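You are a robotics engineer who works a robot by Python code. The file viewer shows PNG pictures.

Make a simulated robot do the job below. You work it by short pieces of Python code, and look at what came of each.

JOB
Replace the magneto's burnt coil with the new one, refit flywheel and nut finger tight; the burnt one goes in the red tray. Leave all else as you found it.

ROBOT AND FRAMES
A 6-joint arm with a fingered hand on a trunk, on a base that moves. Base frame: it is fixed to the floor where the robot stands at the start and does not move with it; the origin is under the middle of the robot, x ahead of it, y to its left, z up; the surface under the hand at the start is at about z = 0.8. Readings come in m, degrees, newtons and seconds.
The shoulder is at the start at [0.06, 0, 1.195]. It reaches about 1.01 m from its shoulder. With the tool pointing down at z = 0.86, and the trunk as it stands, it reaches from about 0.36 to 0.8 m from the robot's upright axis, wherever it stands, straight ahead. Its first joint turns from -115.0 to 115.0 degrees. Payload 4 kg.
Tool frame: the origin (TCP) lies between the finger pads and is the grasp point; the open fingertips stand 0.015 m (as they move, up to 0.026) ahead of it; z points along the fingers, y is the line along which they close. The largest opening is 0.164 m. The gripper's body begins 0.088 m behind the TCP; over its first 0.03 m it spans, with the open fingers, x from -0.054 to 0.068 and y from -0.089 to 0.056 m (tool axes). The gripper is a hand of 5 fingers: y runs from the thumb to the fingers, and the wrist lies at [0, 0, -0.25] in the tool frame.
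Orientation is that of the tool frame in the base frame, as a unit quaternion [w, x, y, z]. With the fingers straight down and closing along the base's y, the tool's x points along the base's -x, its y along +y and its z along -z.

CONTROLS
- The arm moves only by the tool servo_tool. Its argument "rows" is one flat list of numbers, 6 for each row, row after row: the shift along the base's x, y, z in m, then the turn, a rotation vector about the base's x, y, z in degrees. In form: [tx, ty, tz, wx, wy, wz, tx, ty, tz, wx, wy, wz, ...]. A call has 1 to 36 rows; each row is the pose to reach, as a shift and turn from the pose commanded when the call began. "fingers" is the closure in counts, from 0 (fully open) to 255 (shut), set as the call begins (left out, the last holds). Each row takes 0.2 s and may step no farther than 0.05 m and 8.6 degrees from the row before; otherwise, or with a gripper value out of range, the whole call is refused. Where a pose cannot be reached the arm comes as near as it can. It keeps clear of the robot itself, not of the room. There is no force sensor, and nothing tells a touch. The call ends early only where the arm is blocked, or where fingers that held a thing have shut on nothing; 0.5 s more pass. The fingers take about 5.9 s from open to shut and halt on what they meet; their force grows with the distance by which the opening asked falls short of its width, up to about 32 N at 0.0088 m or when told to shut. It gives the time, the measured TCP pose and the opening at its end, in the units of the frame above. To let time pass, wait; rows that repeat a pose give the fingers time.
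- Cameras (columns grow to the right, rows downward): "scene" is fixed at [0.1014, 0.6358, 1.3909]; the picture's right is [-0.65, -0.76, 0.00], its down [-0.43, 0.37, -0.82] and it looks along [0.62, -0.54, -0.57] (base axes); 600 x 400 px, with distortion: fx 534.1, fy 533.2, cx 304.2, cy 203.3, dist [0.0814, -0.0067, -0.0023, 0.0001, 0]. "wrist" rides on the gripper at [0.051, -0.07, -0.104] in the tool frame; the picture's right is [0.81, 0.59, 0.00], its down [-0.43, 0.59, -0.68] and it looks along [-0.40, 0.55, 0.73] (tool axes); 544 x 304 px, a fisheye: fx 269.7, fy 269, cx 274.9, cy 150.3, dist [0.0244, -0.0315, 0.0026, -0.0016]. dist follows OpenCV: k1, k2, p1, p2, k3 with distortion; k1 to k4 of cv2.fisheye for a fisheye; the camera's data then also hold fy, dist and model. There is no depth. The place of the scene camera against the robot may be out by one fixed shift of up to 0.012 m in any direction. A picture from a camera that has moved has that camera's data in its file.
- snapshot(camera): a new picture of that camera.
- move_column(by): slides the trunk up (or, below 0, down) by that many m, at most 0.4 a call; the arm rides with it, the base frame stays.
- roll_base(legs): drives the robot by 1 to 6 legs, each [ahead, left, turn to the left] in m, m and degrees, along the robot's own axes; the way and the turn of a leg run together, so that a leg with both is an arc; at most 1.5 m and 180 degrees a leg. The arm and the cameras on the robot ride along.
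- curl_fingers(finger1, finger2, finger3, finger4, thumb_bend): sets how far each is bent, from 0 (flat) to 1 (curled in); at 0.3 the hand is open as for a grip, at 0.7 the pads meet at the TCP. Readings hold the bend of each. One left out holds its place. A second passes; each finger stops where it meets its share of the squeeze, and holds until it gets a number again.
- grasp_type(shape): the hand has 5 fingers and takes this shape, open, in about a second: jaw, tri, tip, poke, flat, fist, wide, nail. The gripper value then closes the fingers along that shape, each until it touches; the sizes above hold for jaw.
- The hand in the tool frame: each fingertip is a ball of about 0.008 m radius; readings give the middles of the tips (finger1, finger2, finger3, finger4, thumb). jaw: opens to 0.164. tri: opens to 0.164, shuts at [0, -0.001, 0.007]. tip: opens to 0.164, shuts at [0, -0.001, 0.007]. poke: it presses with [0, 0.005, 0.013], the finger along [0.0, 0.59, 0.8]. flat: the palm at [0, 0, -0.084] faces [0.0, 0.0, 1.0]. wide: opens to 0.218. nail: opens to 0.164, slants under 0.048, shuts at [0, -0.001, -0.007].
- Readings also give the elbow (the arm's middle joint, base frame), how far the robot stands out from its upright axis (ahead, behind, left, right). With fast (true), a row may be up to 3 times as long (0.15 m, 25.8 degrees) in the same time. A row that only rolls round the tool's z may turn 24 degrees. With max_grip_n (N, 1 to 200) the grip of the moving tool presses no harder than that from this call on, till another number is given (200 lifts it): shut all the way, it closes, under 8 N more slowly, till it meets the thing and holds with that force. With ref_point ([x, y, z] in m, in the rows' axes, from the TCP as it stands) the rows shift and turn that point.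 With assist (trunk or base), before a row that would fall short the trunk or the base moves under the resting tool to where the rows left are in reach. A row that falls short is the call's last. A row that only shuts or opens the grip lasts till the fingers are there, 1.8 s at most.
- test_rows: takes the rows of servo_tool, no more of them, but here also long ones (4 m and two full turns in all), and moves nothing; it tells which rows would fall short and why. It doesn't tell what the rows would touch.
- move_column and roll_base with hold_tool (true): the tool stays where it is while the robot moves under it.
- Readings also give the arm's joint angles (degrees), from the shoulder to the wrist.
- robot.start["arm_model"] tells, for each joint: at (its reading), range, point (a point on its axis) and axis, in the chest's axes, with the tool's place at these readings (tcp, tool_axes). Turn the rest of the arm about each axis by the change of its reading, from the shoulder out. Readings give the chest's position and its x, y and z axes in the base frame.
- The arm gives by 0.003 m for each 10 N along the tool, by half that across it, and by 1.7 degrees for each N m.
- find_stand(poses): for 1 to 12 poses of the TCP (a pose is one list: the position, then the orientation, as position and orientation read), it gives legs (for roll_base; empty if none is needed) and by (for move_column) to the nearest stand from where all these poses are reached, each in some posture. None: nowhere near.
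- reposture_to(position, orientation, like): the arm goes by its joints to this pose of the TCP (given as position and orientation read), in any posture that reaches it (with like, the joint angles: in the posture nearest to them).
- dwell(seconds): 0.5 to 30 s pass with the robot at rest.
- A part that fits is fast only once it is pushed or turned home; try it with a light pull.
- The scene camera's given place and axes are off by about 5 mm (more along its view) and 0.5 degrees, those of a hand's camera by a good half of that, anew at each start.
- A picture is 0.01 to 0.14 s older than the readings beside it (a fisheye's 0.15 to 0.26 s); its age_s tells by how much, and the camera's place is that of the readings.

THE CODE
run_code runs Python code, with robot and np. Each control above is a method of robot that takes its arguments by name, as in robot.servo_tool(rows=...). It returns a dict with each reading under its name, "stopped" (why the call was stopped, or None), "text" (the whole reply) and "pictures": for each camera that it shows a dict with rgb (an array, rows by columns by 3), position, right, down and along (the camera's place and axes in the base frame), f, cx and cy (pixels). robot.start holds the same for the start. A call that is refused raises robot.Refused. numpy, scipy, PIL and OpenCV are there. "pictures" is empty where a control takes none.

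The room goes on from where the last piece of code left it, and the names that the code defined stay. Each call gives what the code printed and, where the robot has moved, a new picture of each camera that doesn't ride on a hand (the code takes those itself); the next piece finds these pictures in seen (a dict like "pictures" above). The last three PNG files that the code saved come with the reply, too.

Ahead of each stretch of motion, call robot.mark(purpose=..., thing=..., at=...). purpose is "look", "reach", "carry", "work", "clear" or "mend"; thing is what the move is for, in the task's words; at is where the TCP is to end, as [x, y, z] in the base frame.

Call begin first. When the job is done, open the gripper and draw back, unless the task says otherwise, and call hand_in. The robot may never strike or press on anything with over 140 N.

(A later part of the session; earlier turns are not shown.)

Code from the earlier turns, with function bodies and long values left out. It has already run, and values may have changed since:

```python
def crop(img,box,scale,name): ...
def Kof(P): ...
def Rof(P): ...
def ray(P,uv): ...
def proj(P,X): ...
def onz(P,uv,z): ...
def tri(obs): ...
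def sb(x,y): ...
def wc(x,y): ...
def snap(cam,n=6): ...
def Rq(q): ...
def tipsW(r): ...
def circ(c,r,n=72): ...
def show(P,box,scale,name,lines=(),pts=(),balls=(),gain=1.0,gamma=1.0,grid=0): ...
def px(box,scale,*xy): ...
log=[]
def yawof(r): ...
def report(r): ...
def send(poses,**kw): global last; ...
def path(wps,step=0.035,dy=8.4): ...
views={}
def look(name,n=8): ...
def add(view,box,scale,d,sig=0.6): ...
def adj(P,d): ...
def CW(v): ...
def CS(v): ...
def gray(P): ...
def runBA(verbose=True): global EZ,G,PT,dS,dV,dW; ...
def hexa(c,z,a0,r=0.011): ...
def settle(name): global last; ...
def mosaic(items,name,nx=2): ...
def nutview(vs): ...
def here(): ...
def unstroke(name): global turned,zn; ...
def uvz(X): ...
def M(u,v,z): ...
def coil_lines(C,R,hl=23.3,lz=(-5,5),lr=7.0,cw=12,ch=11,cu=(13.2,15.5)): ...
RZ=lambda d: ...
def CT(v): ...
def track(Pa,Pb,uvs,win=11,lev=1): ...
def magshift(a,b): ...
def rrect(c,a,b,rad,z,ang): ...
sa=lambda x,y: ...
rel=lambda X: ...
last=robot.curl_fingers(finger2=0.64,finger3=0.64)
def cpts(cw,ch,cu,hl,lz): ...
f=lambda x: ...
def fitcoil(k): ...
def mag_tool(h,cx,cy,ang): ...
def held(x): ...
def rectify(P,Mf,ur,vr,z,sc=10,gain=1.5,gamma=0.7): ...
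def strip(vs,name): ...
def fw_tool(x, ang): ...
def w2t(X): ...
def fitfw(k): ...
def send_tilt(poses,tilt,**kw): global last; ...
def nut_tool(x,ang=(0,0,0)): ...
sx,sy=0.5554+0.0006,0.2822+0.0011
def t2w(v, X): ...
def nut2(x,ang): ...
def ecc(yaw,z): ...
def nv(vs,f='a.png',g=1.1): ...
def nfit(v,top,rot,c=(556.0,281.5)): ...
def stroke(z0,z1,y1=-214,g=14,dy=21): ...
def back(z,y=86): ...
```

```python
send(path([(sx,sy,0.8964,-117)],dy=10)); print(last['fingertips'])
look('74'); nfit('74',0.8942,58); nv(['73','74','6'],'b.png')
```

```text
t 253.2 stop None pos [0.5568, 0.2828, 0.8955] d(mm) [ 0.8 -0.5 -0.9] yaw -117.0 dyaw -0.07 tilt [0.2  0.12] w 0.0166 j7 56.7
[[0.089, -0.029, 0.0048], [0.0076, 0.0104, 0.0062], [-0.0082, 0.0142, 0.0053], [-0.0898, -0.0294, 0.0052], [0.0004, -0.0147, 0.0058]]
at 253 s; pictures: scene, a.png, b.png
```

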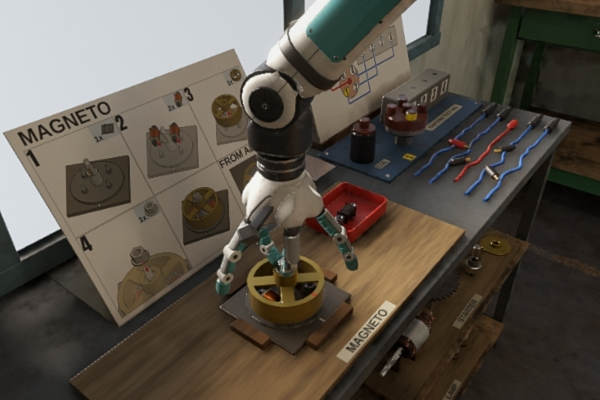

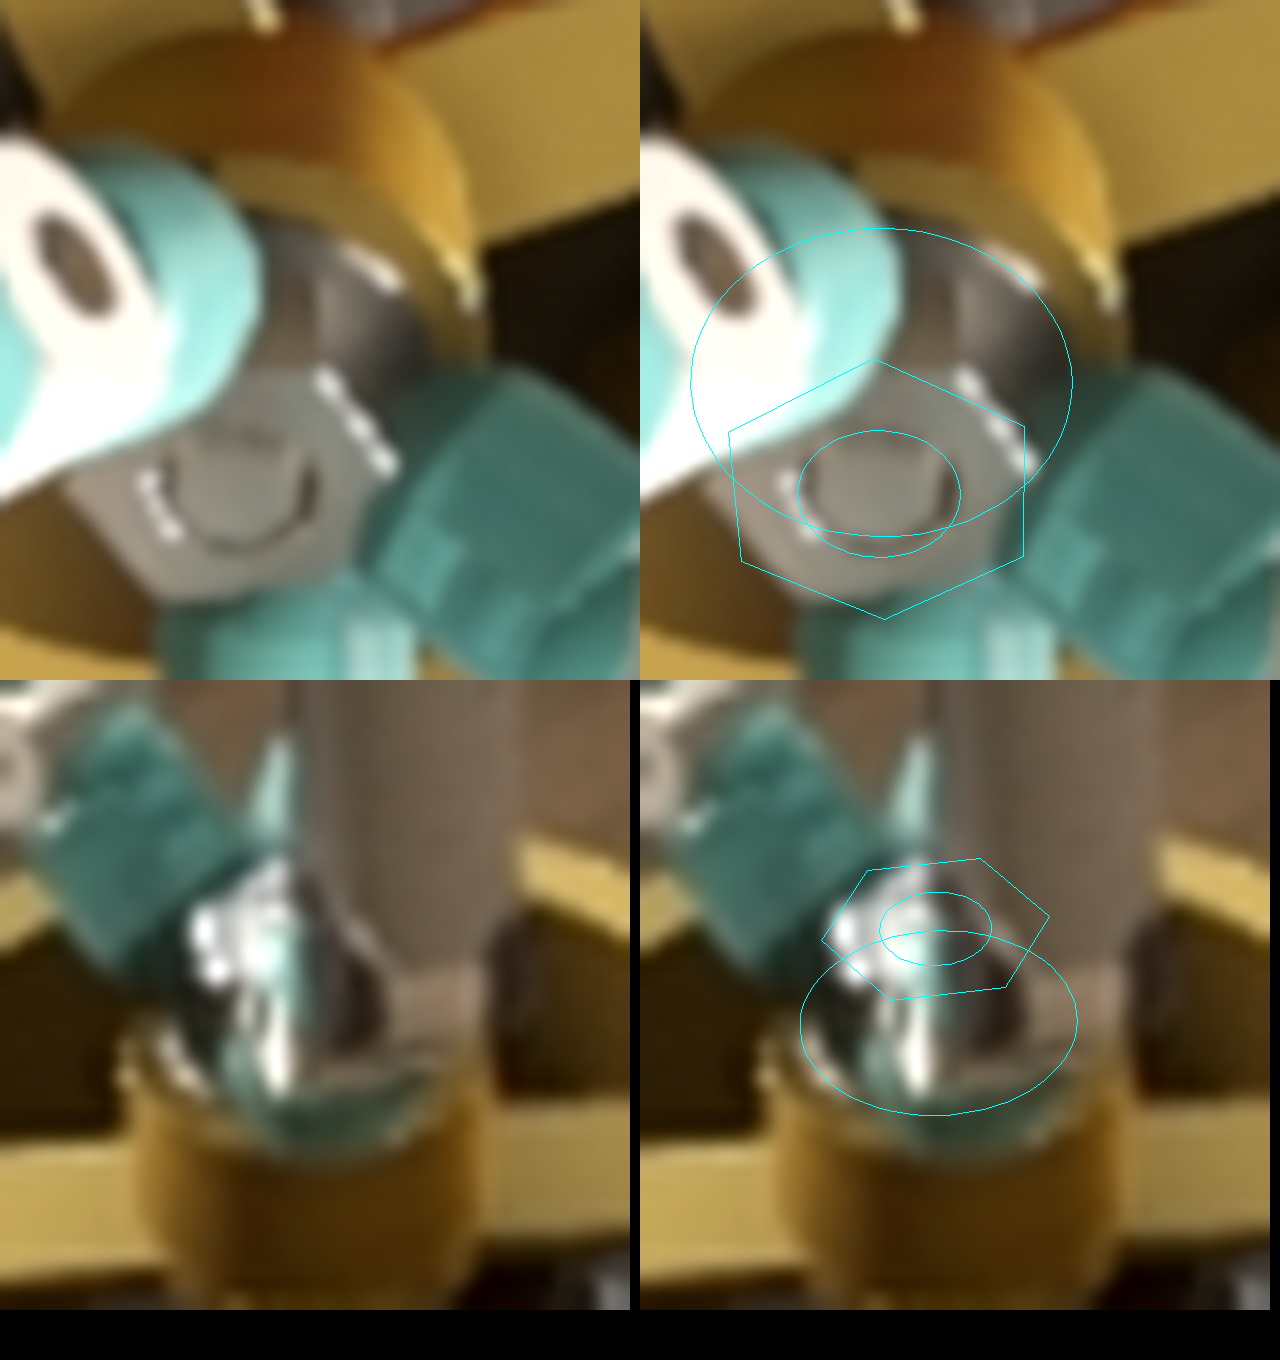

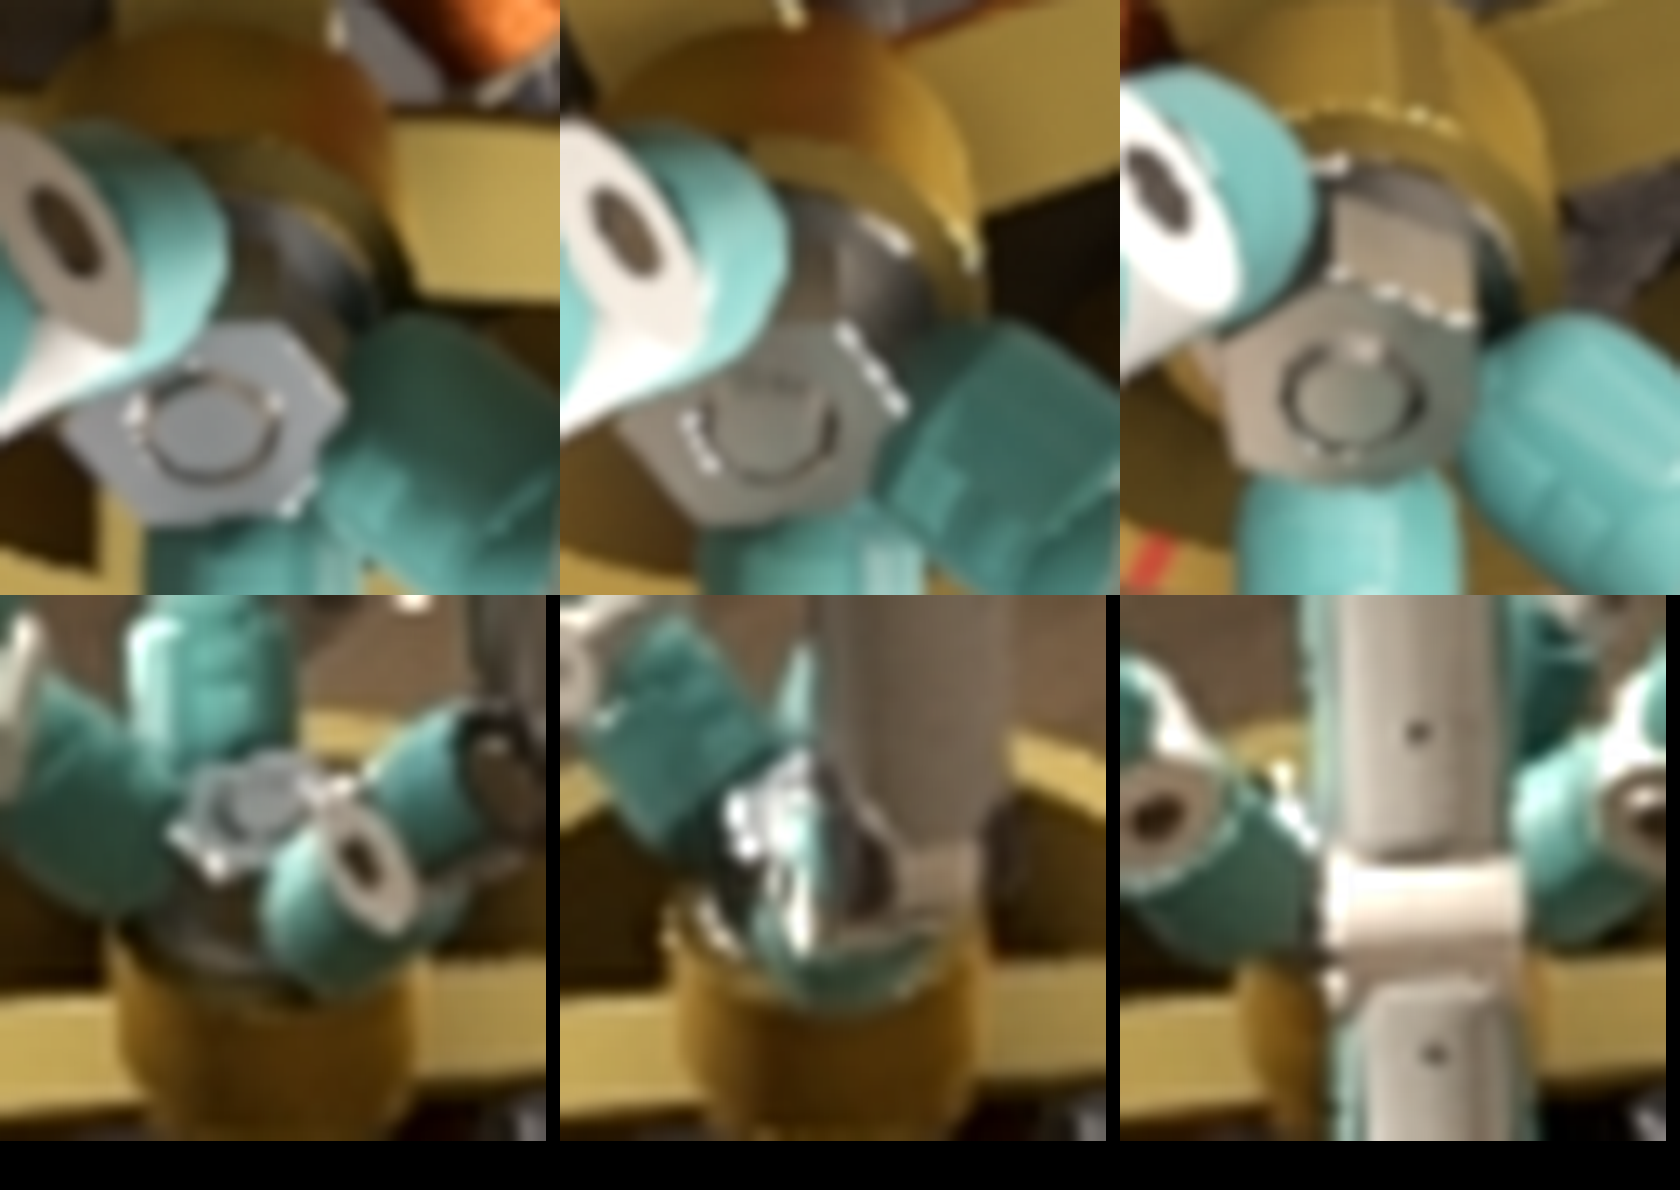

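```python
send(path([(sx,sy,0.8963,-157)],dy=10)); print(last['fingertips'])
look('75'); nv(['73','74','75'],'b.png')
```

```text
t 254.4 stop None pos [0.5559, 0.2825, 0.8958] d(mm) [-0.1 -0.8 -0.5] yaw -157.0 dyaw -0.16 tilt [ 0.14 -0.09] w 0.0166 j7 96.9
[[0.089, -0.029, 0.0048], [0.0108, 0.0105, 0.0057], [-0.0059, 0.0151, 0.0062], [-0.0898, -0.0294, 0.0052], [0.0004, -0.0147, 0.0058]]
at 254 s; pictures: scene, b.png
```

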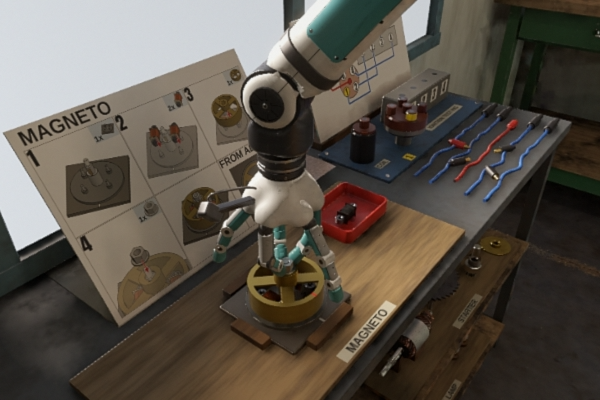

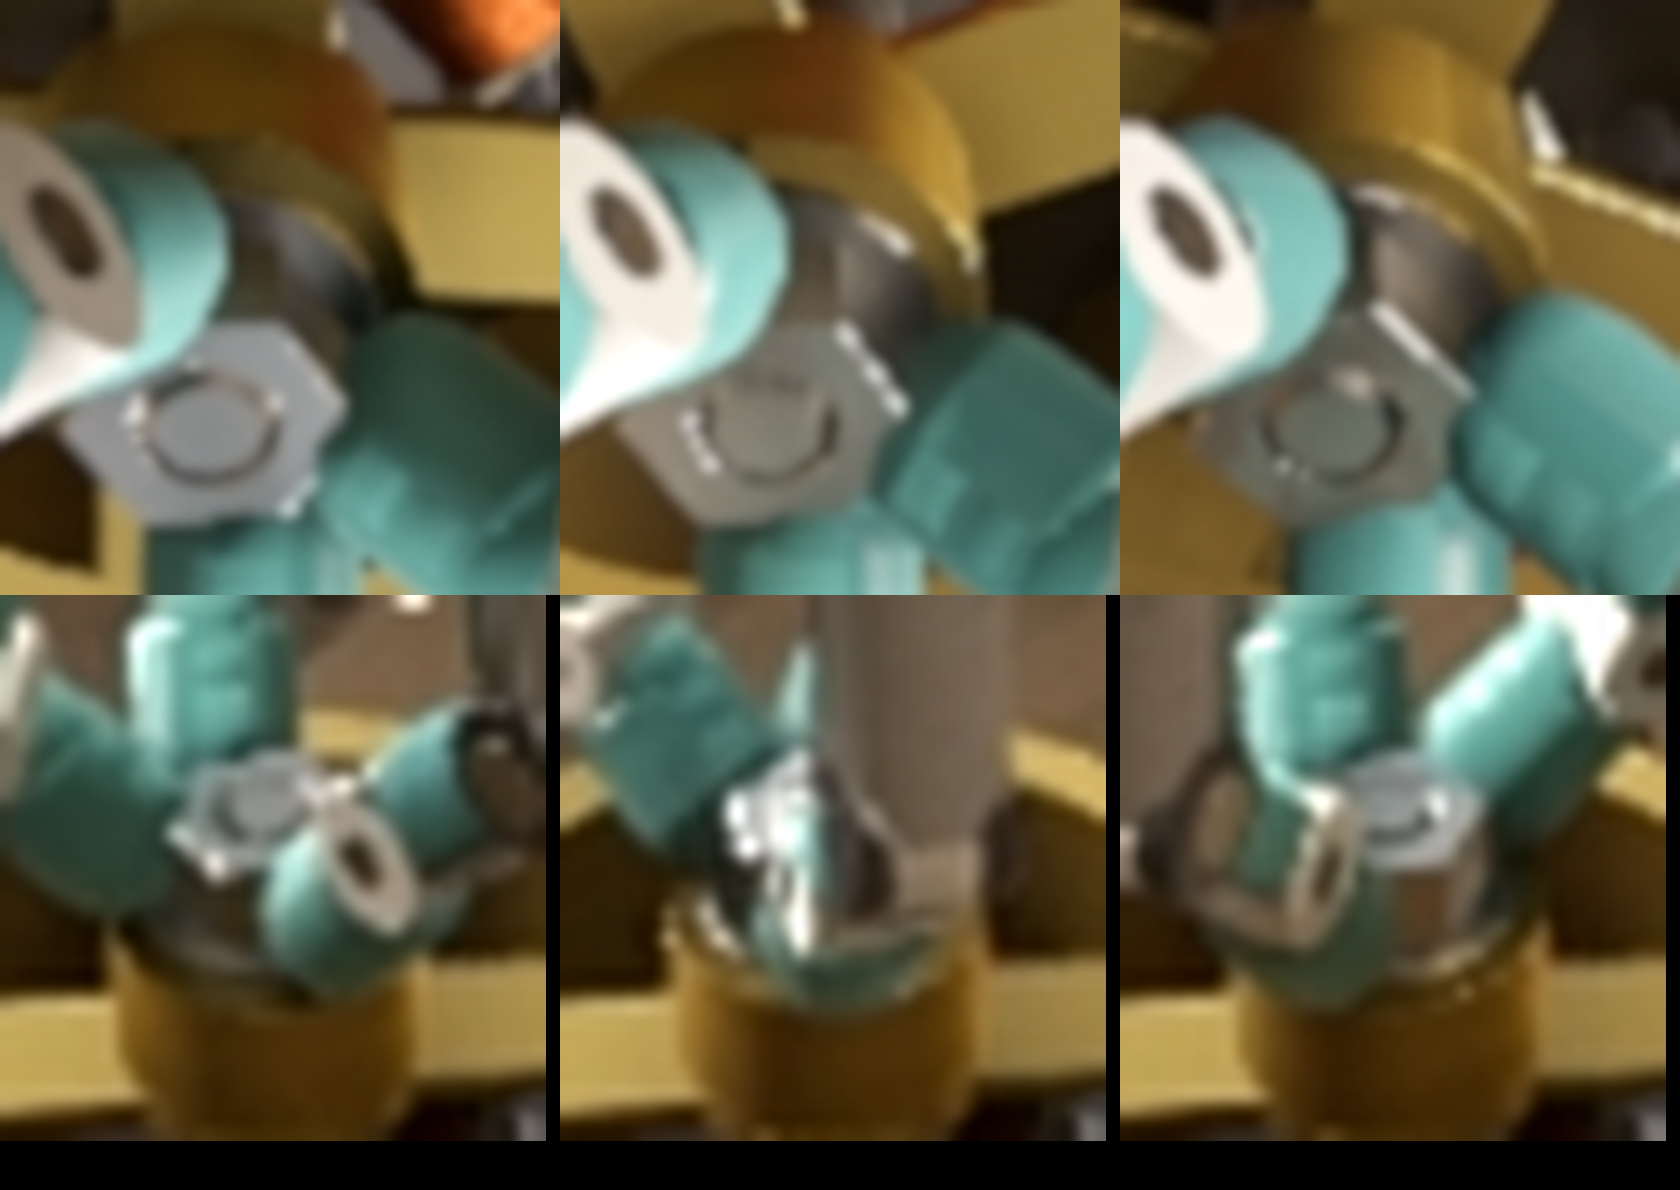

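```python
send(path([(sx,sy,0.8963,-182)],dy=6.3),fingers=255,max_grip_n=32); print(last['fingertips'])
look('76'); nv(['74','75','76'],'b.png'); magshift('63','76')
```

```text
t 255.7 stop None pos [0.5534, 0.2833, 0.8965] d(mm) [-2.6  0.   0.2] yaw -182.0 dyaw 0.28 tilt [-0.12 -0.34] w 0.0162 j7 121.4
[[0.089, -0.029, 0.0048], [0.0155, 0.0076, 0.0065], [-0.0078, 0.0127, 0.0062], [-0.0898, -0.0294, 0.0052], [0.0006, -0.0139, 0.0045]]
[-23.  27. 843.] [15.1  8.1]
[ 23.  27. 843.] [-0.1  0.2]
[-14.  27. 845.] [0. 0.]
[ 14.  20. 848.] [0. 0.]
[-70.  70. 820.] [ 0.  -0.4]
[ 70.  70. 820.] [ 0.2 -0.4]
[-70. -70. 820.] [-0.5  0.5]
[  0.   0. 890.] [-1.7 -9. ]
[  0.   0. 857.] [ 2.6 -6.6]
[-63.   0. 820.] [-0.2 -0.2]
[-23. -27. 843.] [25.5 18.2]
[-14. -38. 848.] [-17.7 -64.4]
at 256 s; pictures: scene, b.png
```

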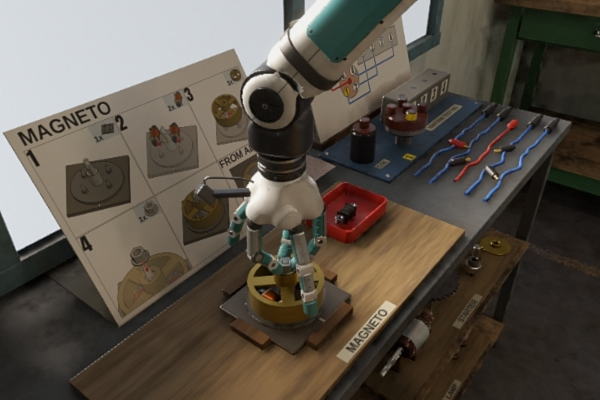

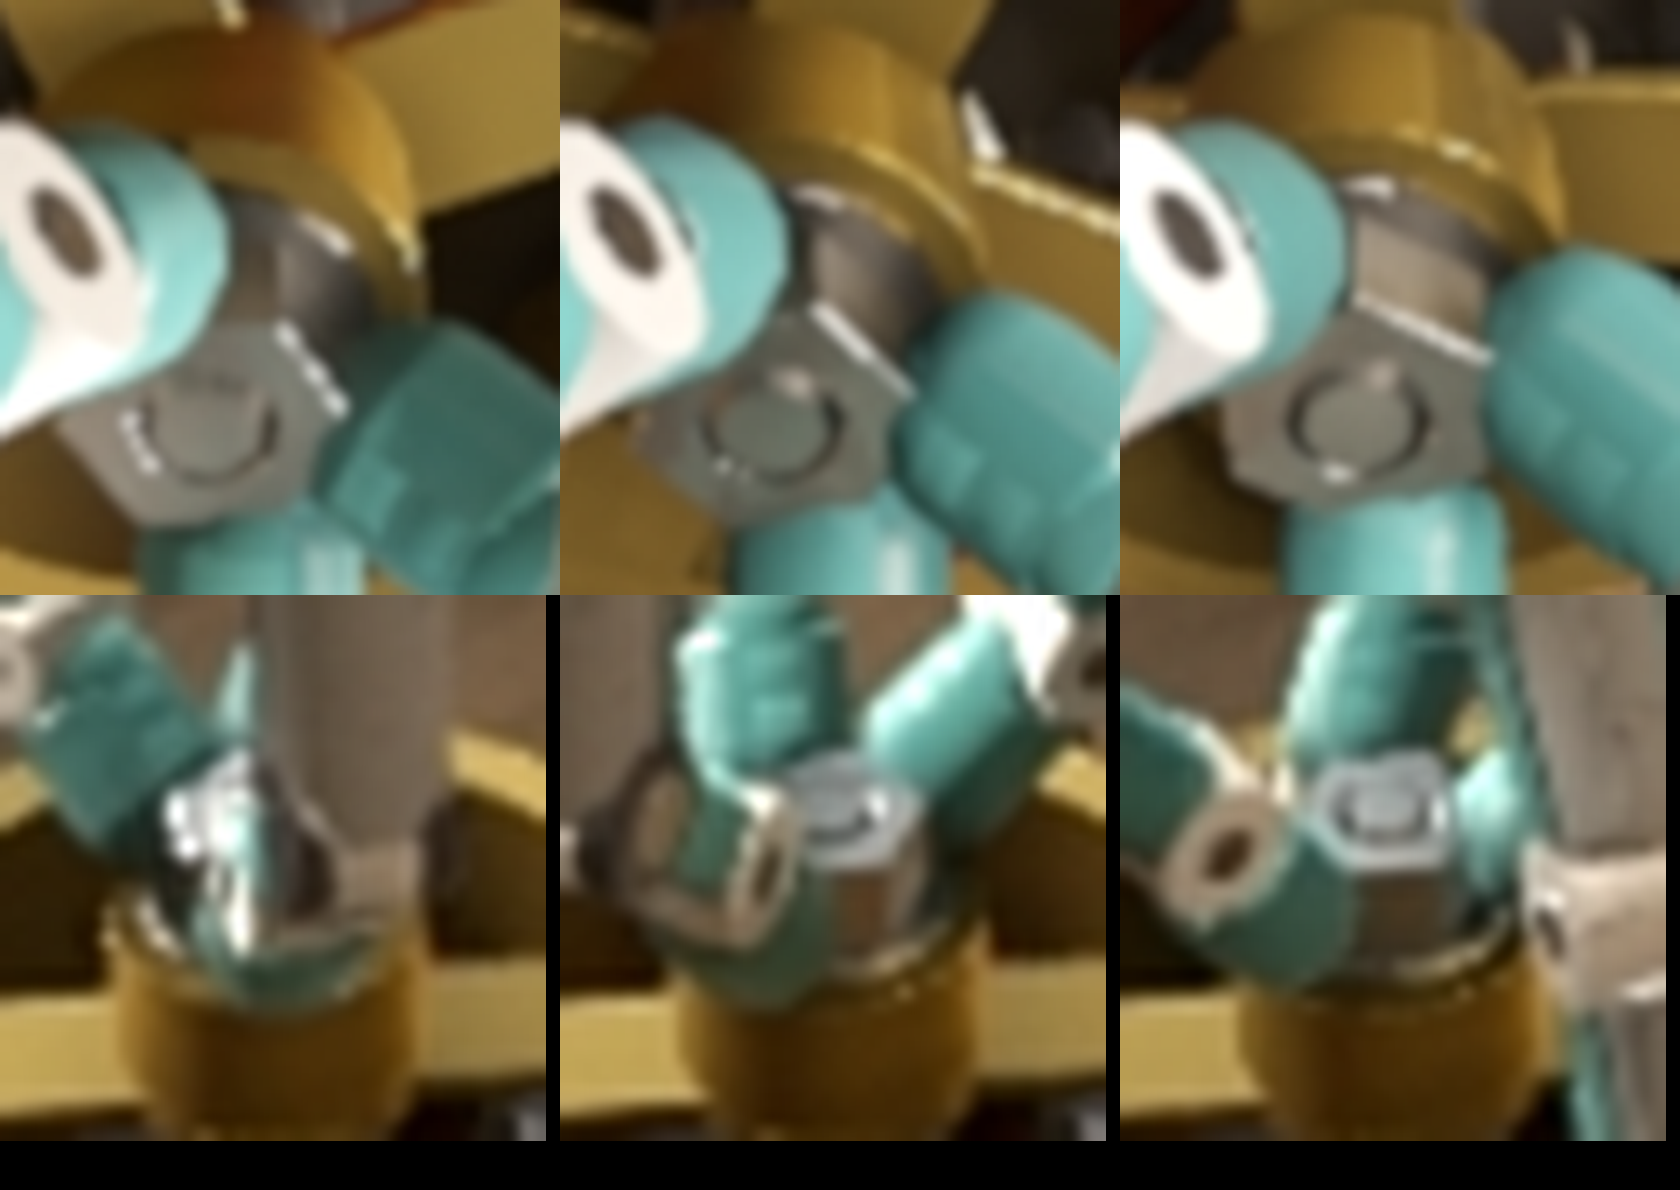

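```python
tv={}
for k,v in views.items(): tv.setdefault(v['r']['time_s'],[]).append(k)
for i,(p,y,r) in enumerate(log):
    if i>=33: print(i,p.round(4),round(y,1),np.round((np.array(r['position'])-p)*1000,1),r['width'],r['shape'],r['time_s'])
print({k:v['r']['time_s'] for k,v in views.items()})
```

```text
33 [0.521 0.449 0.868] -18.0 [-1.   0.5  1.5] 0.0291 tri 80.5
34 [0.521  0.449  0.8596] -18.0 [-0.9 -0.8  3.2] 0.0291 tri 81.8
35 [0.521  0.449  0.8596] -18.0 [-1.9 -2.7  1.8] 0.0541 tri 83.5
36 [0.524 0.432 0.935] -18.0 [ 0.4 -1.2  1.3] 0.0544 tri 84.8
37 [0.5462 0.2524 0.914 ] 101.7 [-0.3 -0.5  1. ] 0.0408 tri 88.8
38 [0.5466 0.2517 0.843 ] 101.7 [-0.1 -1.   2.2] 0.1002 fingers 91.7
39 [0.5466 0.2517 0.8415] 101.7 [ 0.6 -2.   1.8] 0.1004 fingers 92.6
40 [0.5497 0.2524 0.865 ] 101.7 [ 0.  -1.8  1.1] 0.0983 fingers 96.4
41 [0.5412 0.2506 0.84  ] 101.7 [-1.  -1.6  1.7] 0.1018 fingers 99.6
42 [0.5417 0.2507 0.848 ] 101.7 [ 6.2 -1.4  0.6] 0.099 fingers 103.1
43 [0.5417 0.2507 0.84  ] 101.7 [ 0.5 -0.3  4.9] 0.1007 fingers 105.8
44 [0.5417 0.2507 0.84  ] 101.7 [ -1.4 -11.1   3.7] 0.0397 tri 107.7
45 [0.5464 0.2425 0.874 ] 101.7 [-0.4 -2.   2.2] 0.0805 tri 109.4
46 [0.5564 0.255  0.841 ] 101.7 [-1.3 -1.2  1.5] 0.0806 tri 112.3
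47 [0.5564 0.255  0.841 ] 101.7 [ 0.6 -1.7  1.3] 0.0471 tri 115.5
48 [0.5569 0.2549 0.842 ] 101.7 [-0.1 -1.6 -0.7] 0.0465 tri 117.4
49 [0.5571 0.2549 0.85  ] 101.7 [ 0.4 -1.9  1.1] 0.0465 tri 118.5
50 [0.5571 0.2549 0.861 ] 101.7 [-0.2 -1.1  2. ] 0.0458 tri 120.0
51 [0.6452 0.0726 0.857 ] 11.3 [ 0.3 -1.4  0.6] 0.0444 tri 124.1
52 [0.6452 0.0726 0.8318] 11.3 [ 0.4 -1.1  1.2] 0.0444 tri 125.6
53 [0.6452 0.0726 0.8318] 11.3 [ 0.5 -1.   1.1] 0.0649 tri 127.1
54 [0.6452 0.0726 0.871 ] 11.3 [-2.1 -0.2  1.1] 0.0595 tri 128.5
55 [0.5254 0.0572 0.854 ] 11.3 [-0.5 -0.6  1.3] 0.0854 tri 130.5
56 [0.5257 0.0583 0.8308] 11.3 [-0.5 -1.5  0.7] 0.0854 tri 132.0
57 [0.5257 0.0583 0.8308] 11.3 [-0.8 -1.6  1. ] 0.0608 tri 133.5
58 [0.5257 0.0583 0.8308] 11.3 [-0.8 -1.5  1. ] 0.0613 tri 134.2
59 [0.5257 0.0583 0.861 ] 11.3 [-1.2 -2.3  2.4] 0.099 fingers 137.5
60 [0.5571 0.2539 0.889 ] 101.7 [-0.7 -0.9  2.3] 0.099 fingers 141.3
61 [0.5576 0.2544 0.86  ] 98.5 [-0.7 -0.8  1.1] 0.099 fingers 143.1
62 [0.5568 0.2543 0.8485] 98.5 [ 0.  -1.7  2.5] 0.099 fingers 145.1
63 [0.5566 0.2543 0.8395] 98.5 [-0.7 -0.7  2.9] 0.099 fingers 147.1
64 [0.5567 0.2544 0.8415] 98.5 [-0.3 -1.4  1.8] 0.0462 tri 148.4
65 [0.5568 0.2554 0.8425] 101.7 [-0.8 -0.9  1.1] 0.084 tri 149.3
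66 [0.5568 0.2554 0.8425] 101.7 [-0.8 -0.7  0.8] 0.0476 tri 152.5
67 [0.5572 0.2553 0.842 ] 101.7 [ 0.1 -0.9 -0.3] 0.0462 tri 153.4
68 [0.5572 0.2553 0.836 ] 101.7 [-0.2 -1.8  5.7] 0.0466 tri 154.4
69 [0.5572 0.2553 0.8429] 101.7 [-0.1 -0.8  0.7] 0.0462 tri 156.2
70 [0.5572 0.2553 0.8442] 101.7 [-0.6  0.   1.3] 0.0462 tri 157.5
71 [0.5572 0.2551 0.85  ] 101.7 [-0.6 -2.  -0.4] 0.0453 tri 159.9
72 [0.5572 0.2551 0.858 ] 101.7 [-0.5 -1.2  1.1] 0.0452 tri 161.9
73 [0.5572 0.2552 0.845 ] 101.7 [ 0.7 -2.6  1.7] 0.0451 tri 163.8
74 [0.5572 0.2552 0.8335] 101.7 [ 0.4 -2.5  8.4] 0.0461 tri 165.4
75 [0.5572 0.2552 0.84  ] 101.7 [-0.5 -2.9  1.8] 0.0464 tri 166.6
76 [0.5571 0.2554 0.8475] 101.7 [-1.2 -0.9  0.5] 0.0445 tri 168.6
77 [0.5572 0.2553 0.858 ] 101.7 [-1.1 -2.3  0. ] 0.044 tri 170.8
78 [0.5571 0.2554 0.845 ] 101.7 [-0.5 -2.   0.7] 0.0444 tri 172.9
79 [0.5568 0.2568 0.8315] 101.7 [ 1.4 -2.4  8.3] 0.0445 tri 174.6
80 [0.5571 0.2556 0.8393] 101.7 [-0.5 -2.5  4.4] 0.0447 tri 175.3
81 [0.5571 0.2556 0.8393] 101.7 [ 2.1 -2.4  0.8] 0.0704 tri 177.8
82 [0.554  0.2543 0.914 ] 101.7 [-1.5 -2.   0.6] 0.0785 tri 179.7
83 [0.521  0.4493 0.895 ] -18.0 [ 0.1 -1.1  1.8] 0.0556 tri 183.6
84 [0.5207 0.4502 0.8606] -18.0 [-1.8 -1.6  0.6] 0.0556 tri 185.0
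85 [0.5207 0.4502 0.8606] -18.0 [-0.9 -0.9  0.4] 0.0276 tri 187.1
86 [0.5558 0.2835 0.923 ] -18.0 [-0.3 -1.5  0.7] 0.0276 tri 190.6
87 [0.5553 0.285  0.8735] -17.3 [ 0.3 -1.8  4.5] 0.0279 tri 195.5
88 [0.5553 0.2844 0.877 ] -17.3 [ 0.3 -1.   1.4] 0.0279 tri 196.7
89 [0.5553 0.2844 0.877 ] -17.3 [ 0.7 -0.9  1.2] 0.0511 tri 198.4
90 [0.5303 0.1382 0.852 ] 31.6 [-0.7 -1.7  0.9] 0.0424 tri 201.8
91 [0.5315 0.1376 0.8275] 31.6 [-0.8 -2.6  1.9] 0.0424 tri 203.2
92 [0.5315 0.1376 0.8275] 31.6 [-1.  -2.9  2.1] 0.0168 tri 205.1
93 [0.556  0.2833 0.916 ] 106.0 [-1.6 -1.1 -0.7] 0.0164 tri 208.9
94 [0.5571 0.28   0.9012] 106.0 [-1.6 -1.4  2.5] 0.0154 tri 211.3
95 [0.5534 0.2857 0.9006] -44.0 [-1.  -1.7  2.6] 0.0152 tri 214.1
96 [0.5585 0.2809 0.8998] -226.0 [-0.4 -2.4  1.5] 0.016 tri 216.6
97 [0.556  0.2833 0.9003] 86.0 [ 0.3 -2.2  1.6] 0.0341 tri 221.6
98 [0.556  0.2833 0.899 ] -214.0 [ 1.1 -2.9  2. ] 0.0162 tri 226.5
99 [0.556  0.2833 0.8988] 98.0 [-0.8 -1.4 -0.5] 0.0347 tri 231.0
100 [0.556  0.2833 0.8977] -214.0 [ 1.4 -2.5  1.2] 0.0156 tri 235.7
101 [0.556  0.2833 0.8982] 98.0 [ 0.5 -2.6  1.1] 0.0345 tri 240.2
102 [0.556  0.2833 0.897 ] -226.0 [-1.  -1.4  0.6] 0.0163 tri 245.1
103 [0.556  0.2833 0.8972] 79.0 [ 0.3 -0.6  1.1] 0.0338 tri 249.6
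104 [0.556  0.2833 0.8964] -87.0 [0.6 0.5 2.2] 0.0166 tri 252.2
105 [0.556  0.2833 0.8964] -117.0 [ 0.8 -0.5 -0.9] 0.0166 tri 253.2
106 [0.556  0.2833 0.8963] -157.0 [-0.1 -0.8 -0.5] 0.0166 tri 254.4
107 [0.556  0.2833 0.8963] -182.0 [-2.6  0.   0.2] 0.0162 tri 255.7
{'0': 0.0, '1': 3.7, '2': 5.9, '3': 8.1, '4': 8.6, '5': 10.4, '6': 11.8, '7': 13.8, '8': 16.5, '9': 18.5, '10': 20.1, '11': 26.4, '12': 30.6, '13': 40.6, '14': 50.9, '15': 61.1, '16': 64.9, '17': 68.8, '18': 71.3, '19': 74.6, '20': 76.5, '21': 81.0, '22': 85.3, '23': 89.3, '24': 92.2, '25': 94.4, '26': 96.9, '27': 100.1, '28': 101.8, '29': 103.6, '30': 108.2, '31': 110.9, '32': 112.8, '33': 116.7, '34': 119.0, '35': 120.5, '36': 124.6, '37': 129.0, '38': 131.0, '39': 134.0, '40': 136.0, '41': 138.0, '42': 141.8, '43': 143.6, '44': 145.6, '45': 147.6, '46': 149.8, '47': 154.9, '48': 156.8, '49': 158.0, '50': 160.4, '51': 162.4, '52': 165.9, '53': 169.1, '54': 171.3, '55': 180.2, '56': 184.1, '57': 191.1, '58': 194.0, '59': 196.0, '60': 202.3, '61': 205.6, '62': 209.4, '63': 211.8, '64': 214.1, '65': 216.6, '66': 221.6, '67': 226.5, '68': 231.0, '69': 235.7, '70': 240.2, '71': 245.1, '72': 249.6, '73': 252.2, '74': 253.2, '75': 254.4, '76': 255.7}
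at 256 s; pictures: none, as the robot has not moved
```

```python
robot.mark(purpose='clear',thing='nut',at=[0.545,0.255,1.0])
send([here(),here()]+path([(sx,sy,0.915,-182,0.01),(sx,sy,0.94,-182,0.025),(0.545,0.255,1.0,-182,0.035)]),fingers=170)
look('77')
show(CS('77'),(0,0,600,400),2,'a.png',gain=1.2); show(CS('0'),(0,0,600,400),2,'b.png',gain=1.2)
mosaic([((CS('0'),(215,235,360,360),6),dict(gain=1.5)),((CS('77'),(215,235,360,360),6),dict(gain=1.5)),((CW('77'),(170,0,380,150),4.1),dict(gain=1.2)),((CW('76'),(170,0,380,150),4.1),dict(gain=1.2))],'c.png',2)
```

```text
t 258.8 stop None pos [0.543, 0.2529, 1.0011] d(mm) [-2.  -2.1  1.1] yaw -182.0 dyaw -0.06 tilt [-0.   -0.11] w 0.0542 j7 119.6
at 259 s; pictures: scene, a.png, b.png, c.png
```

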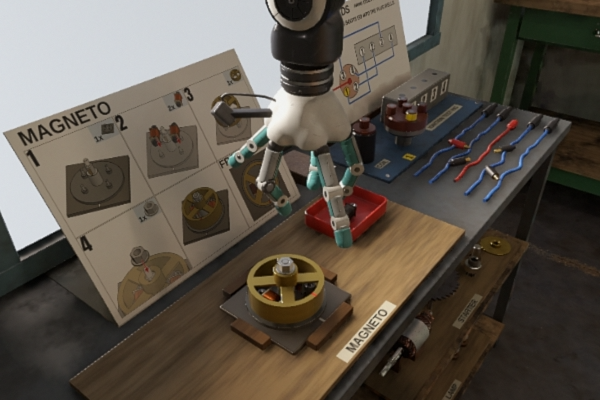

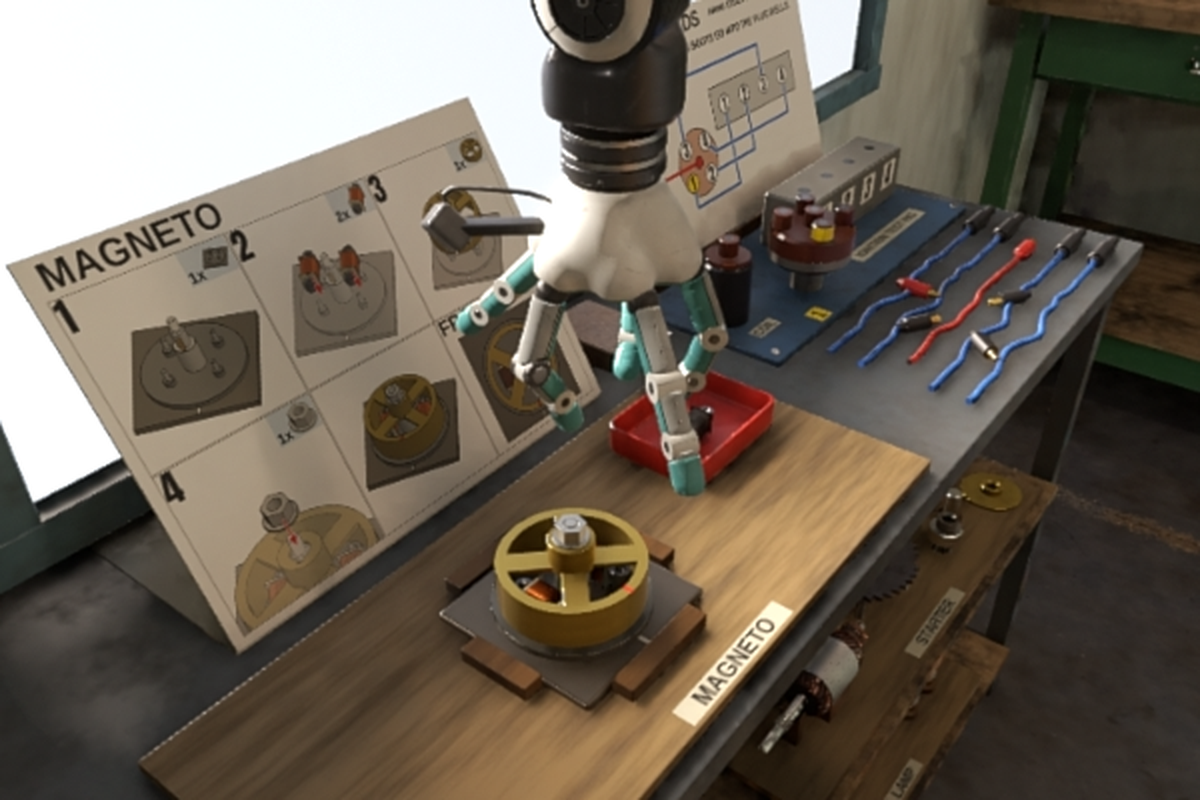

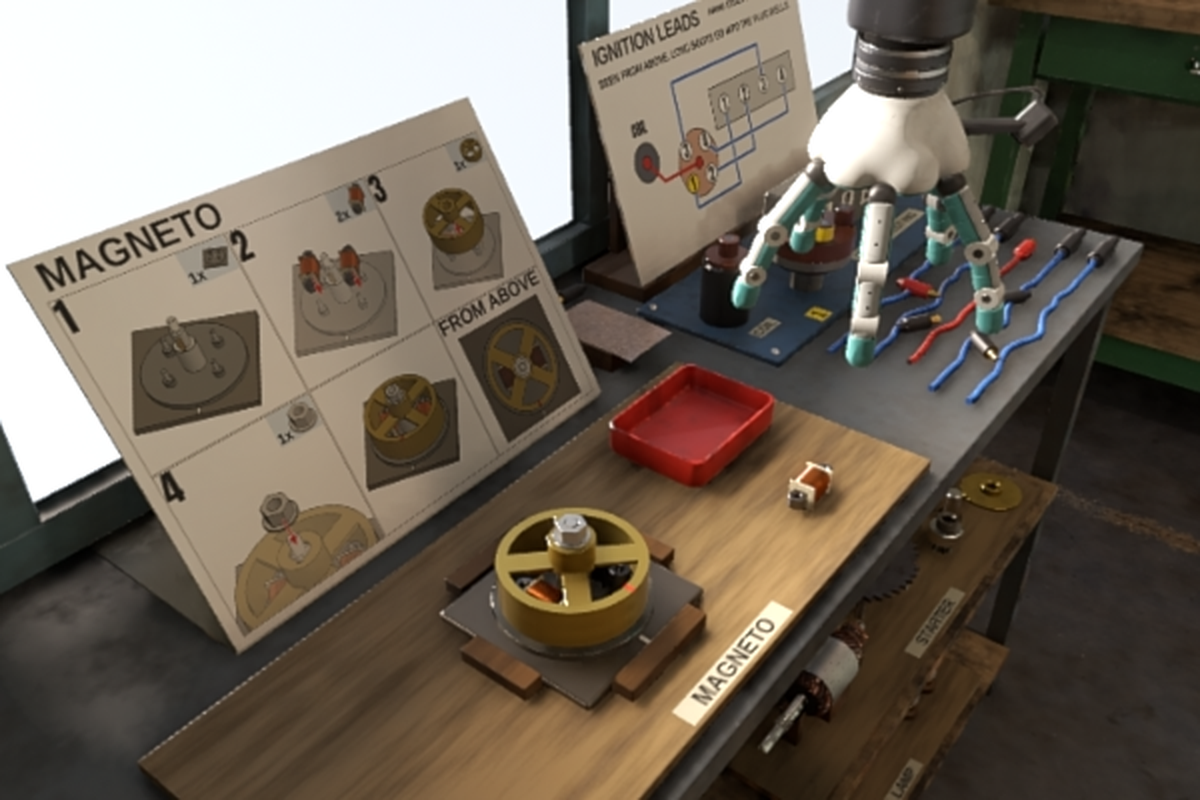

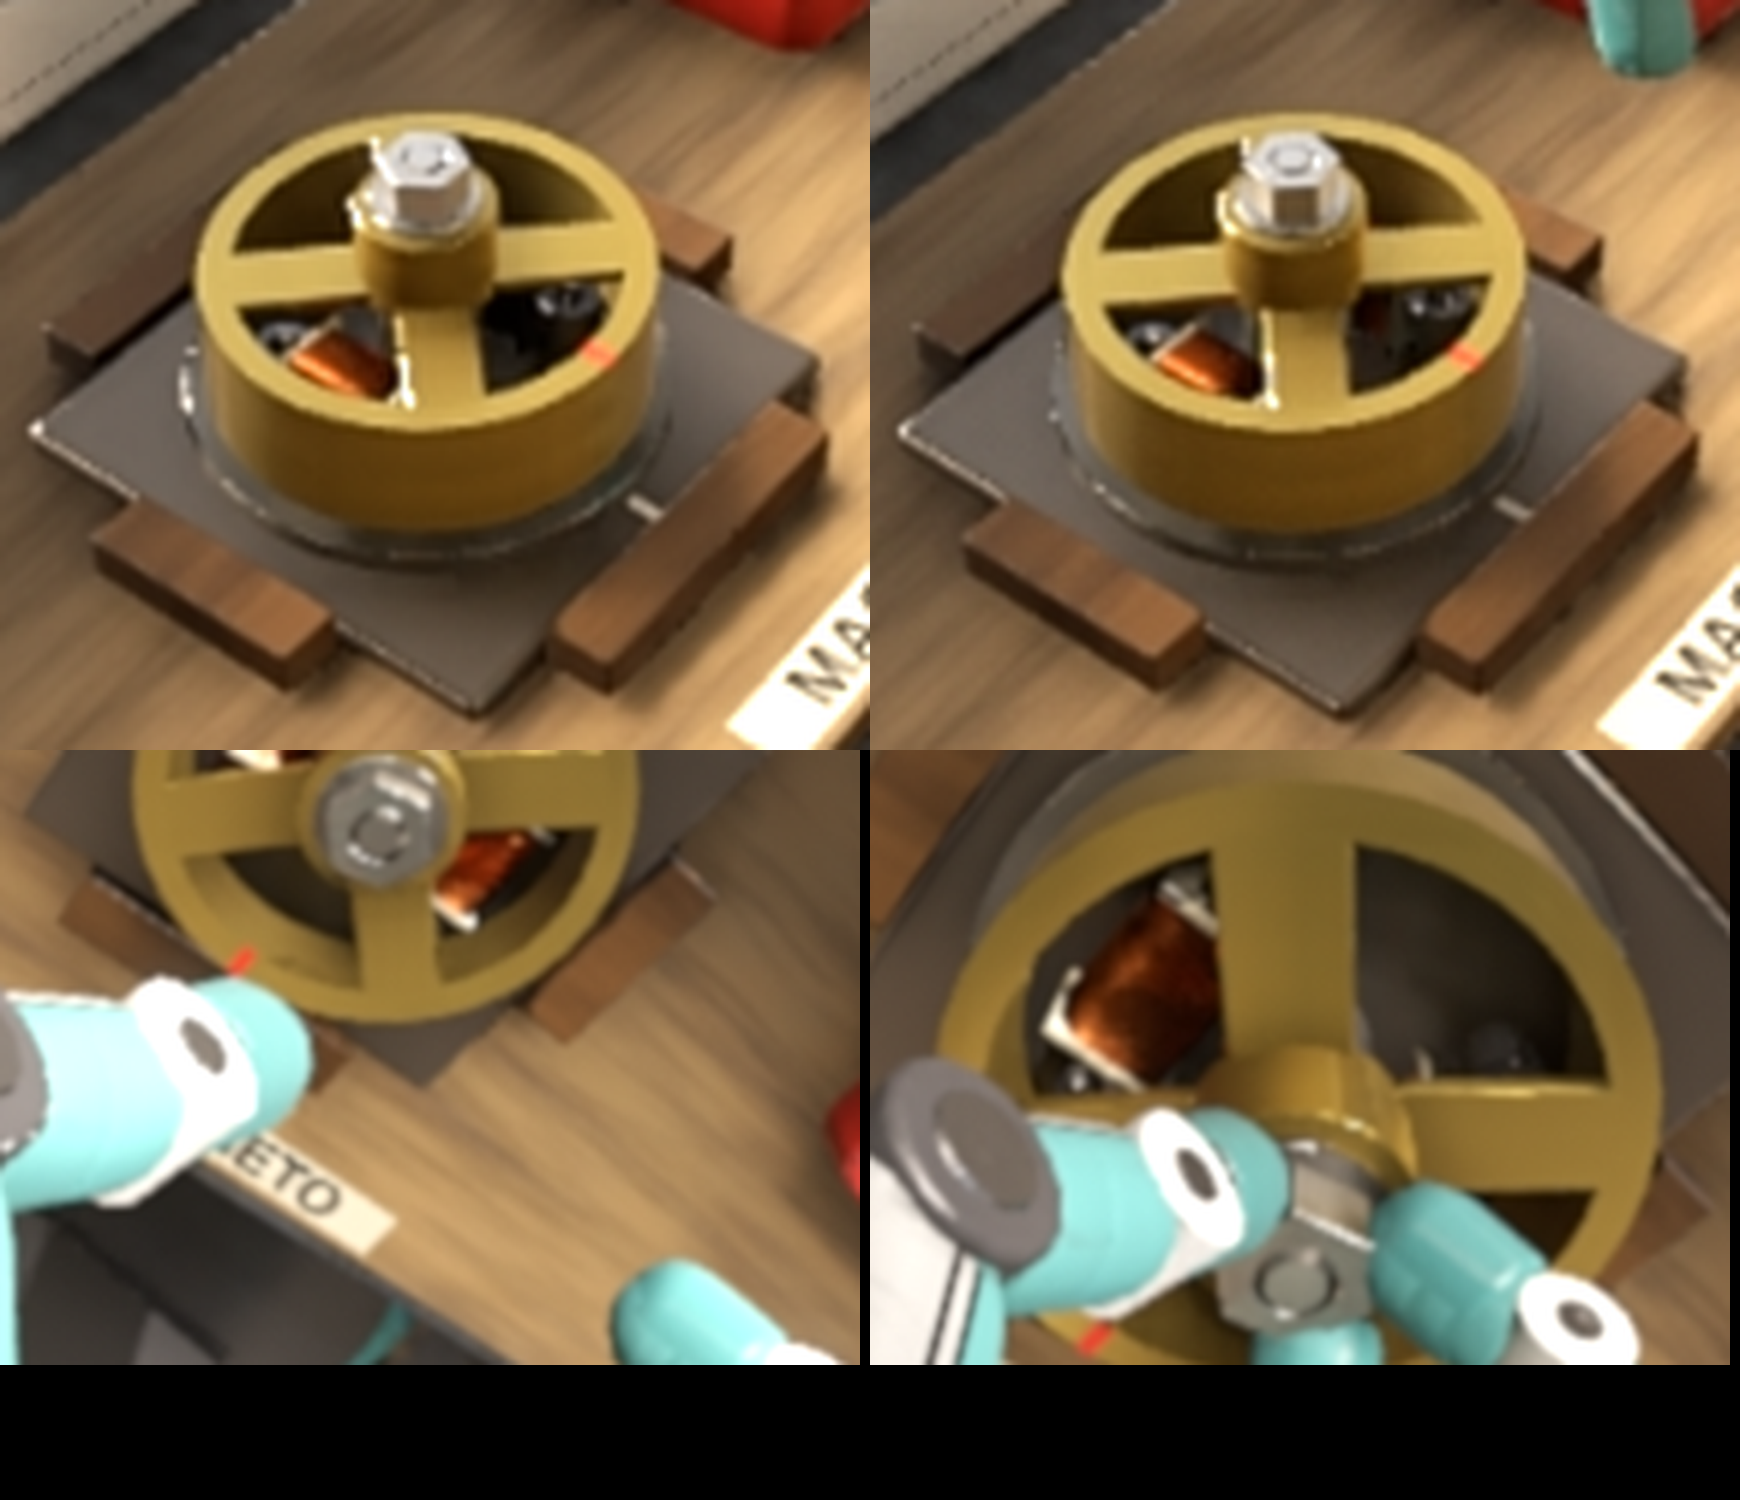

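Request:
hand_in()

```text
Handed in.
```

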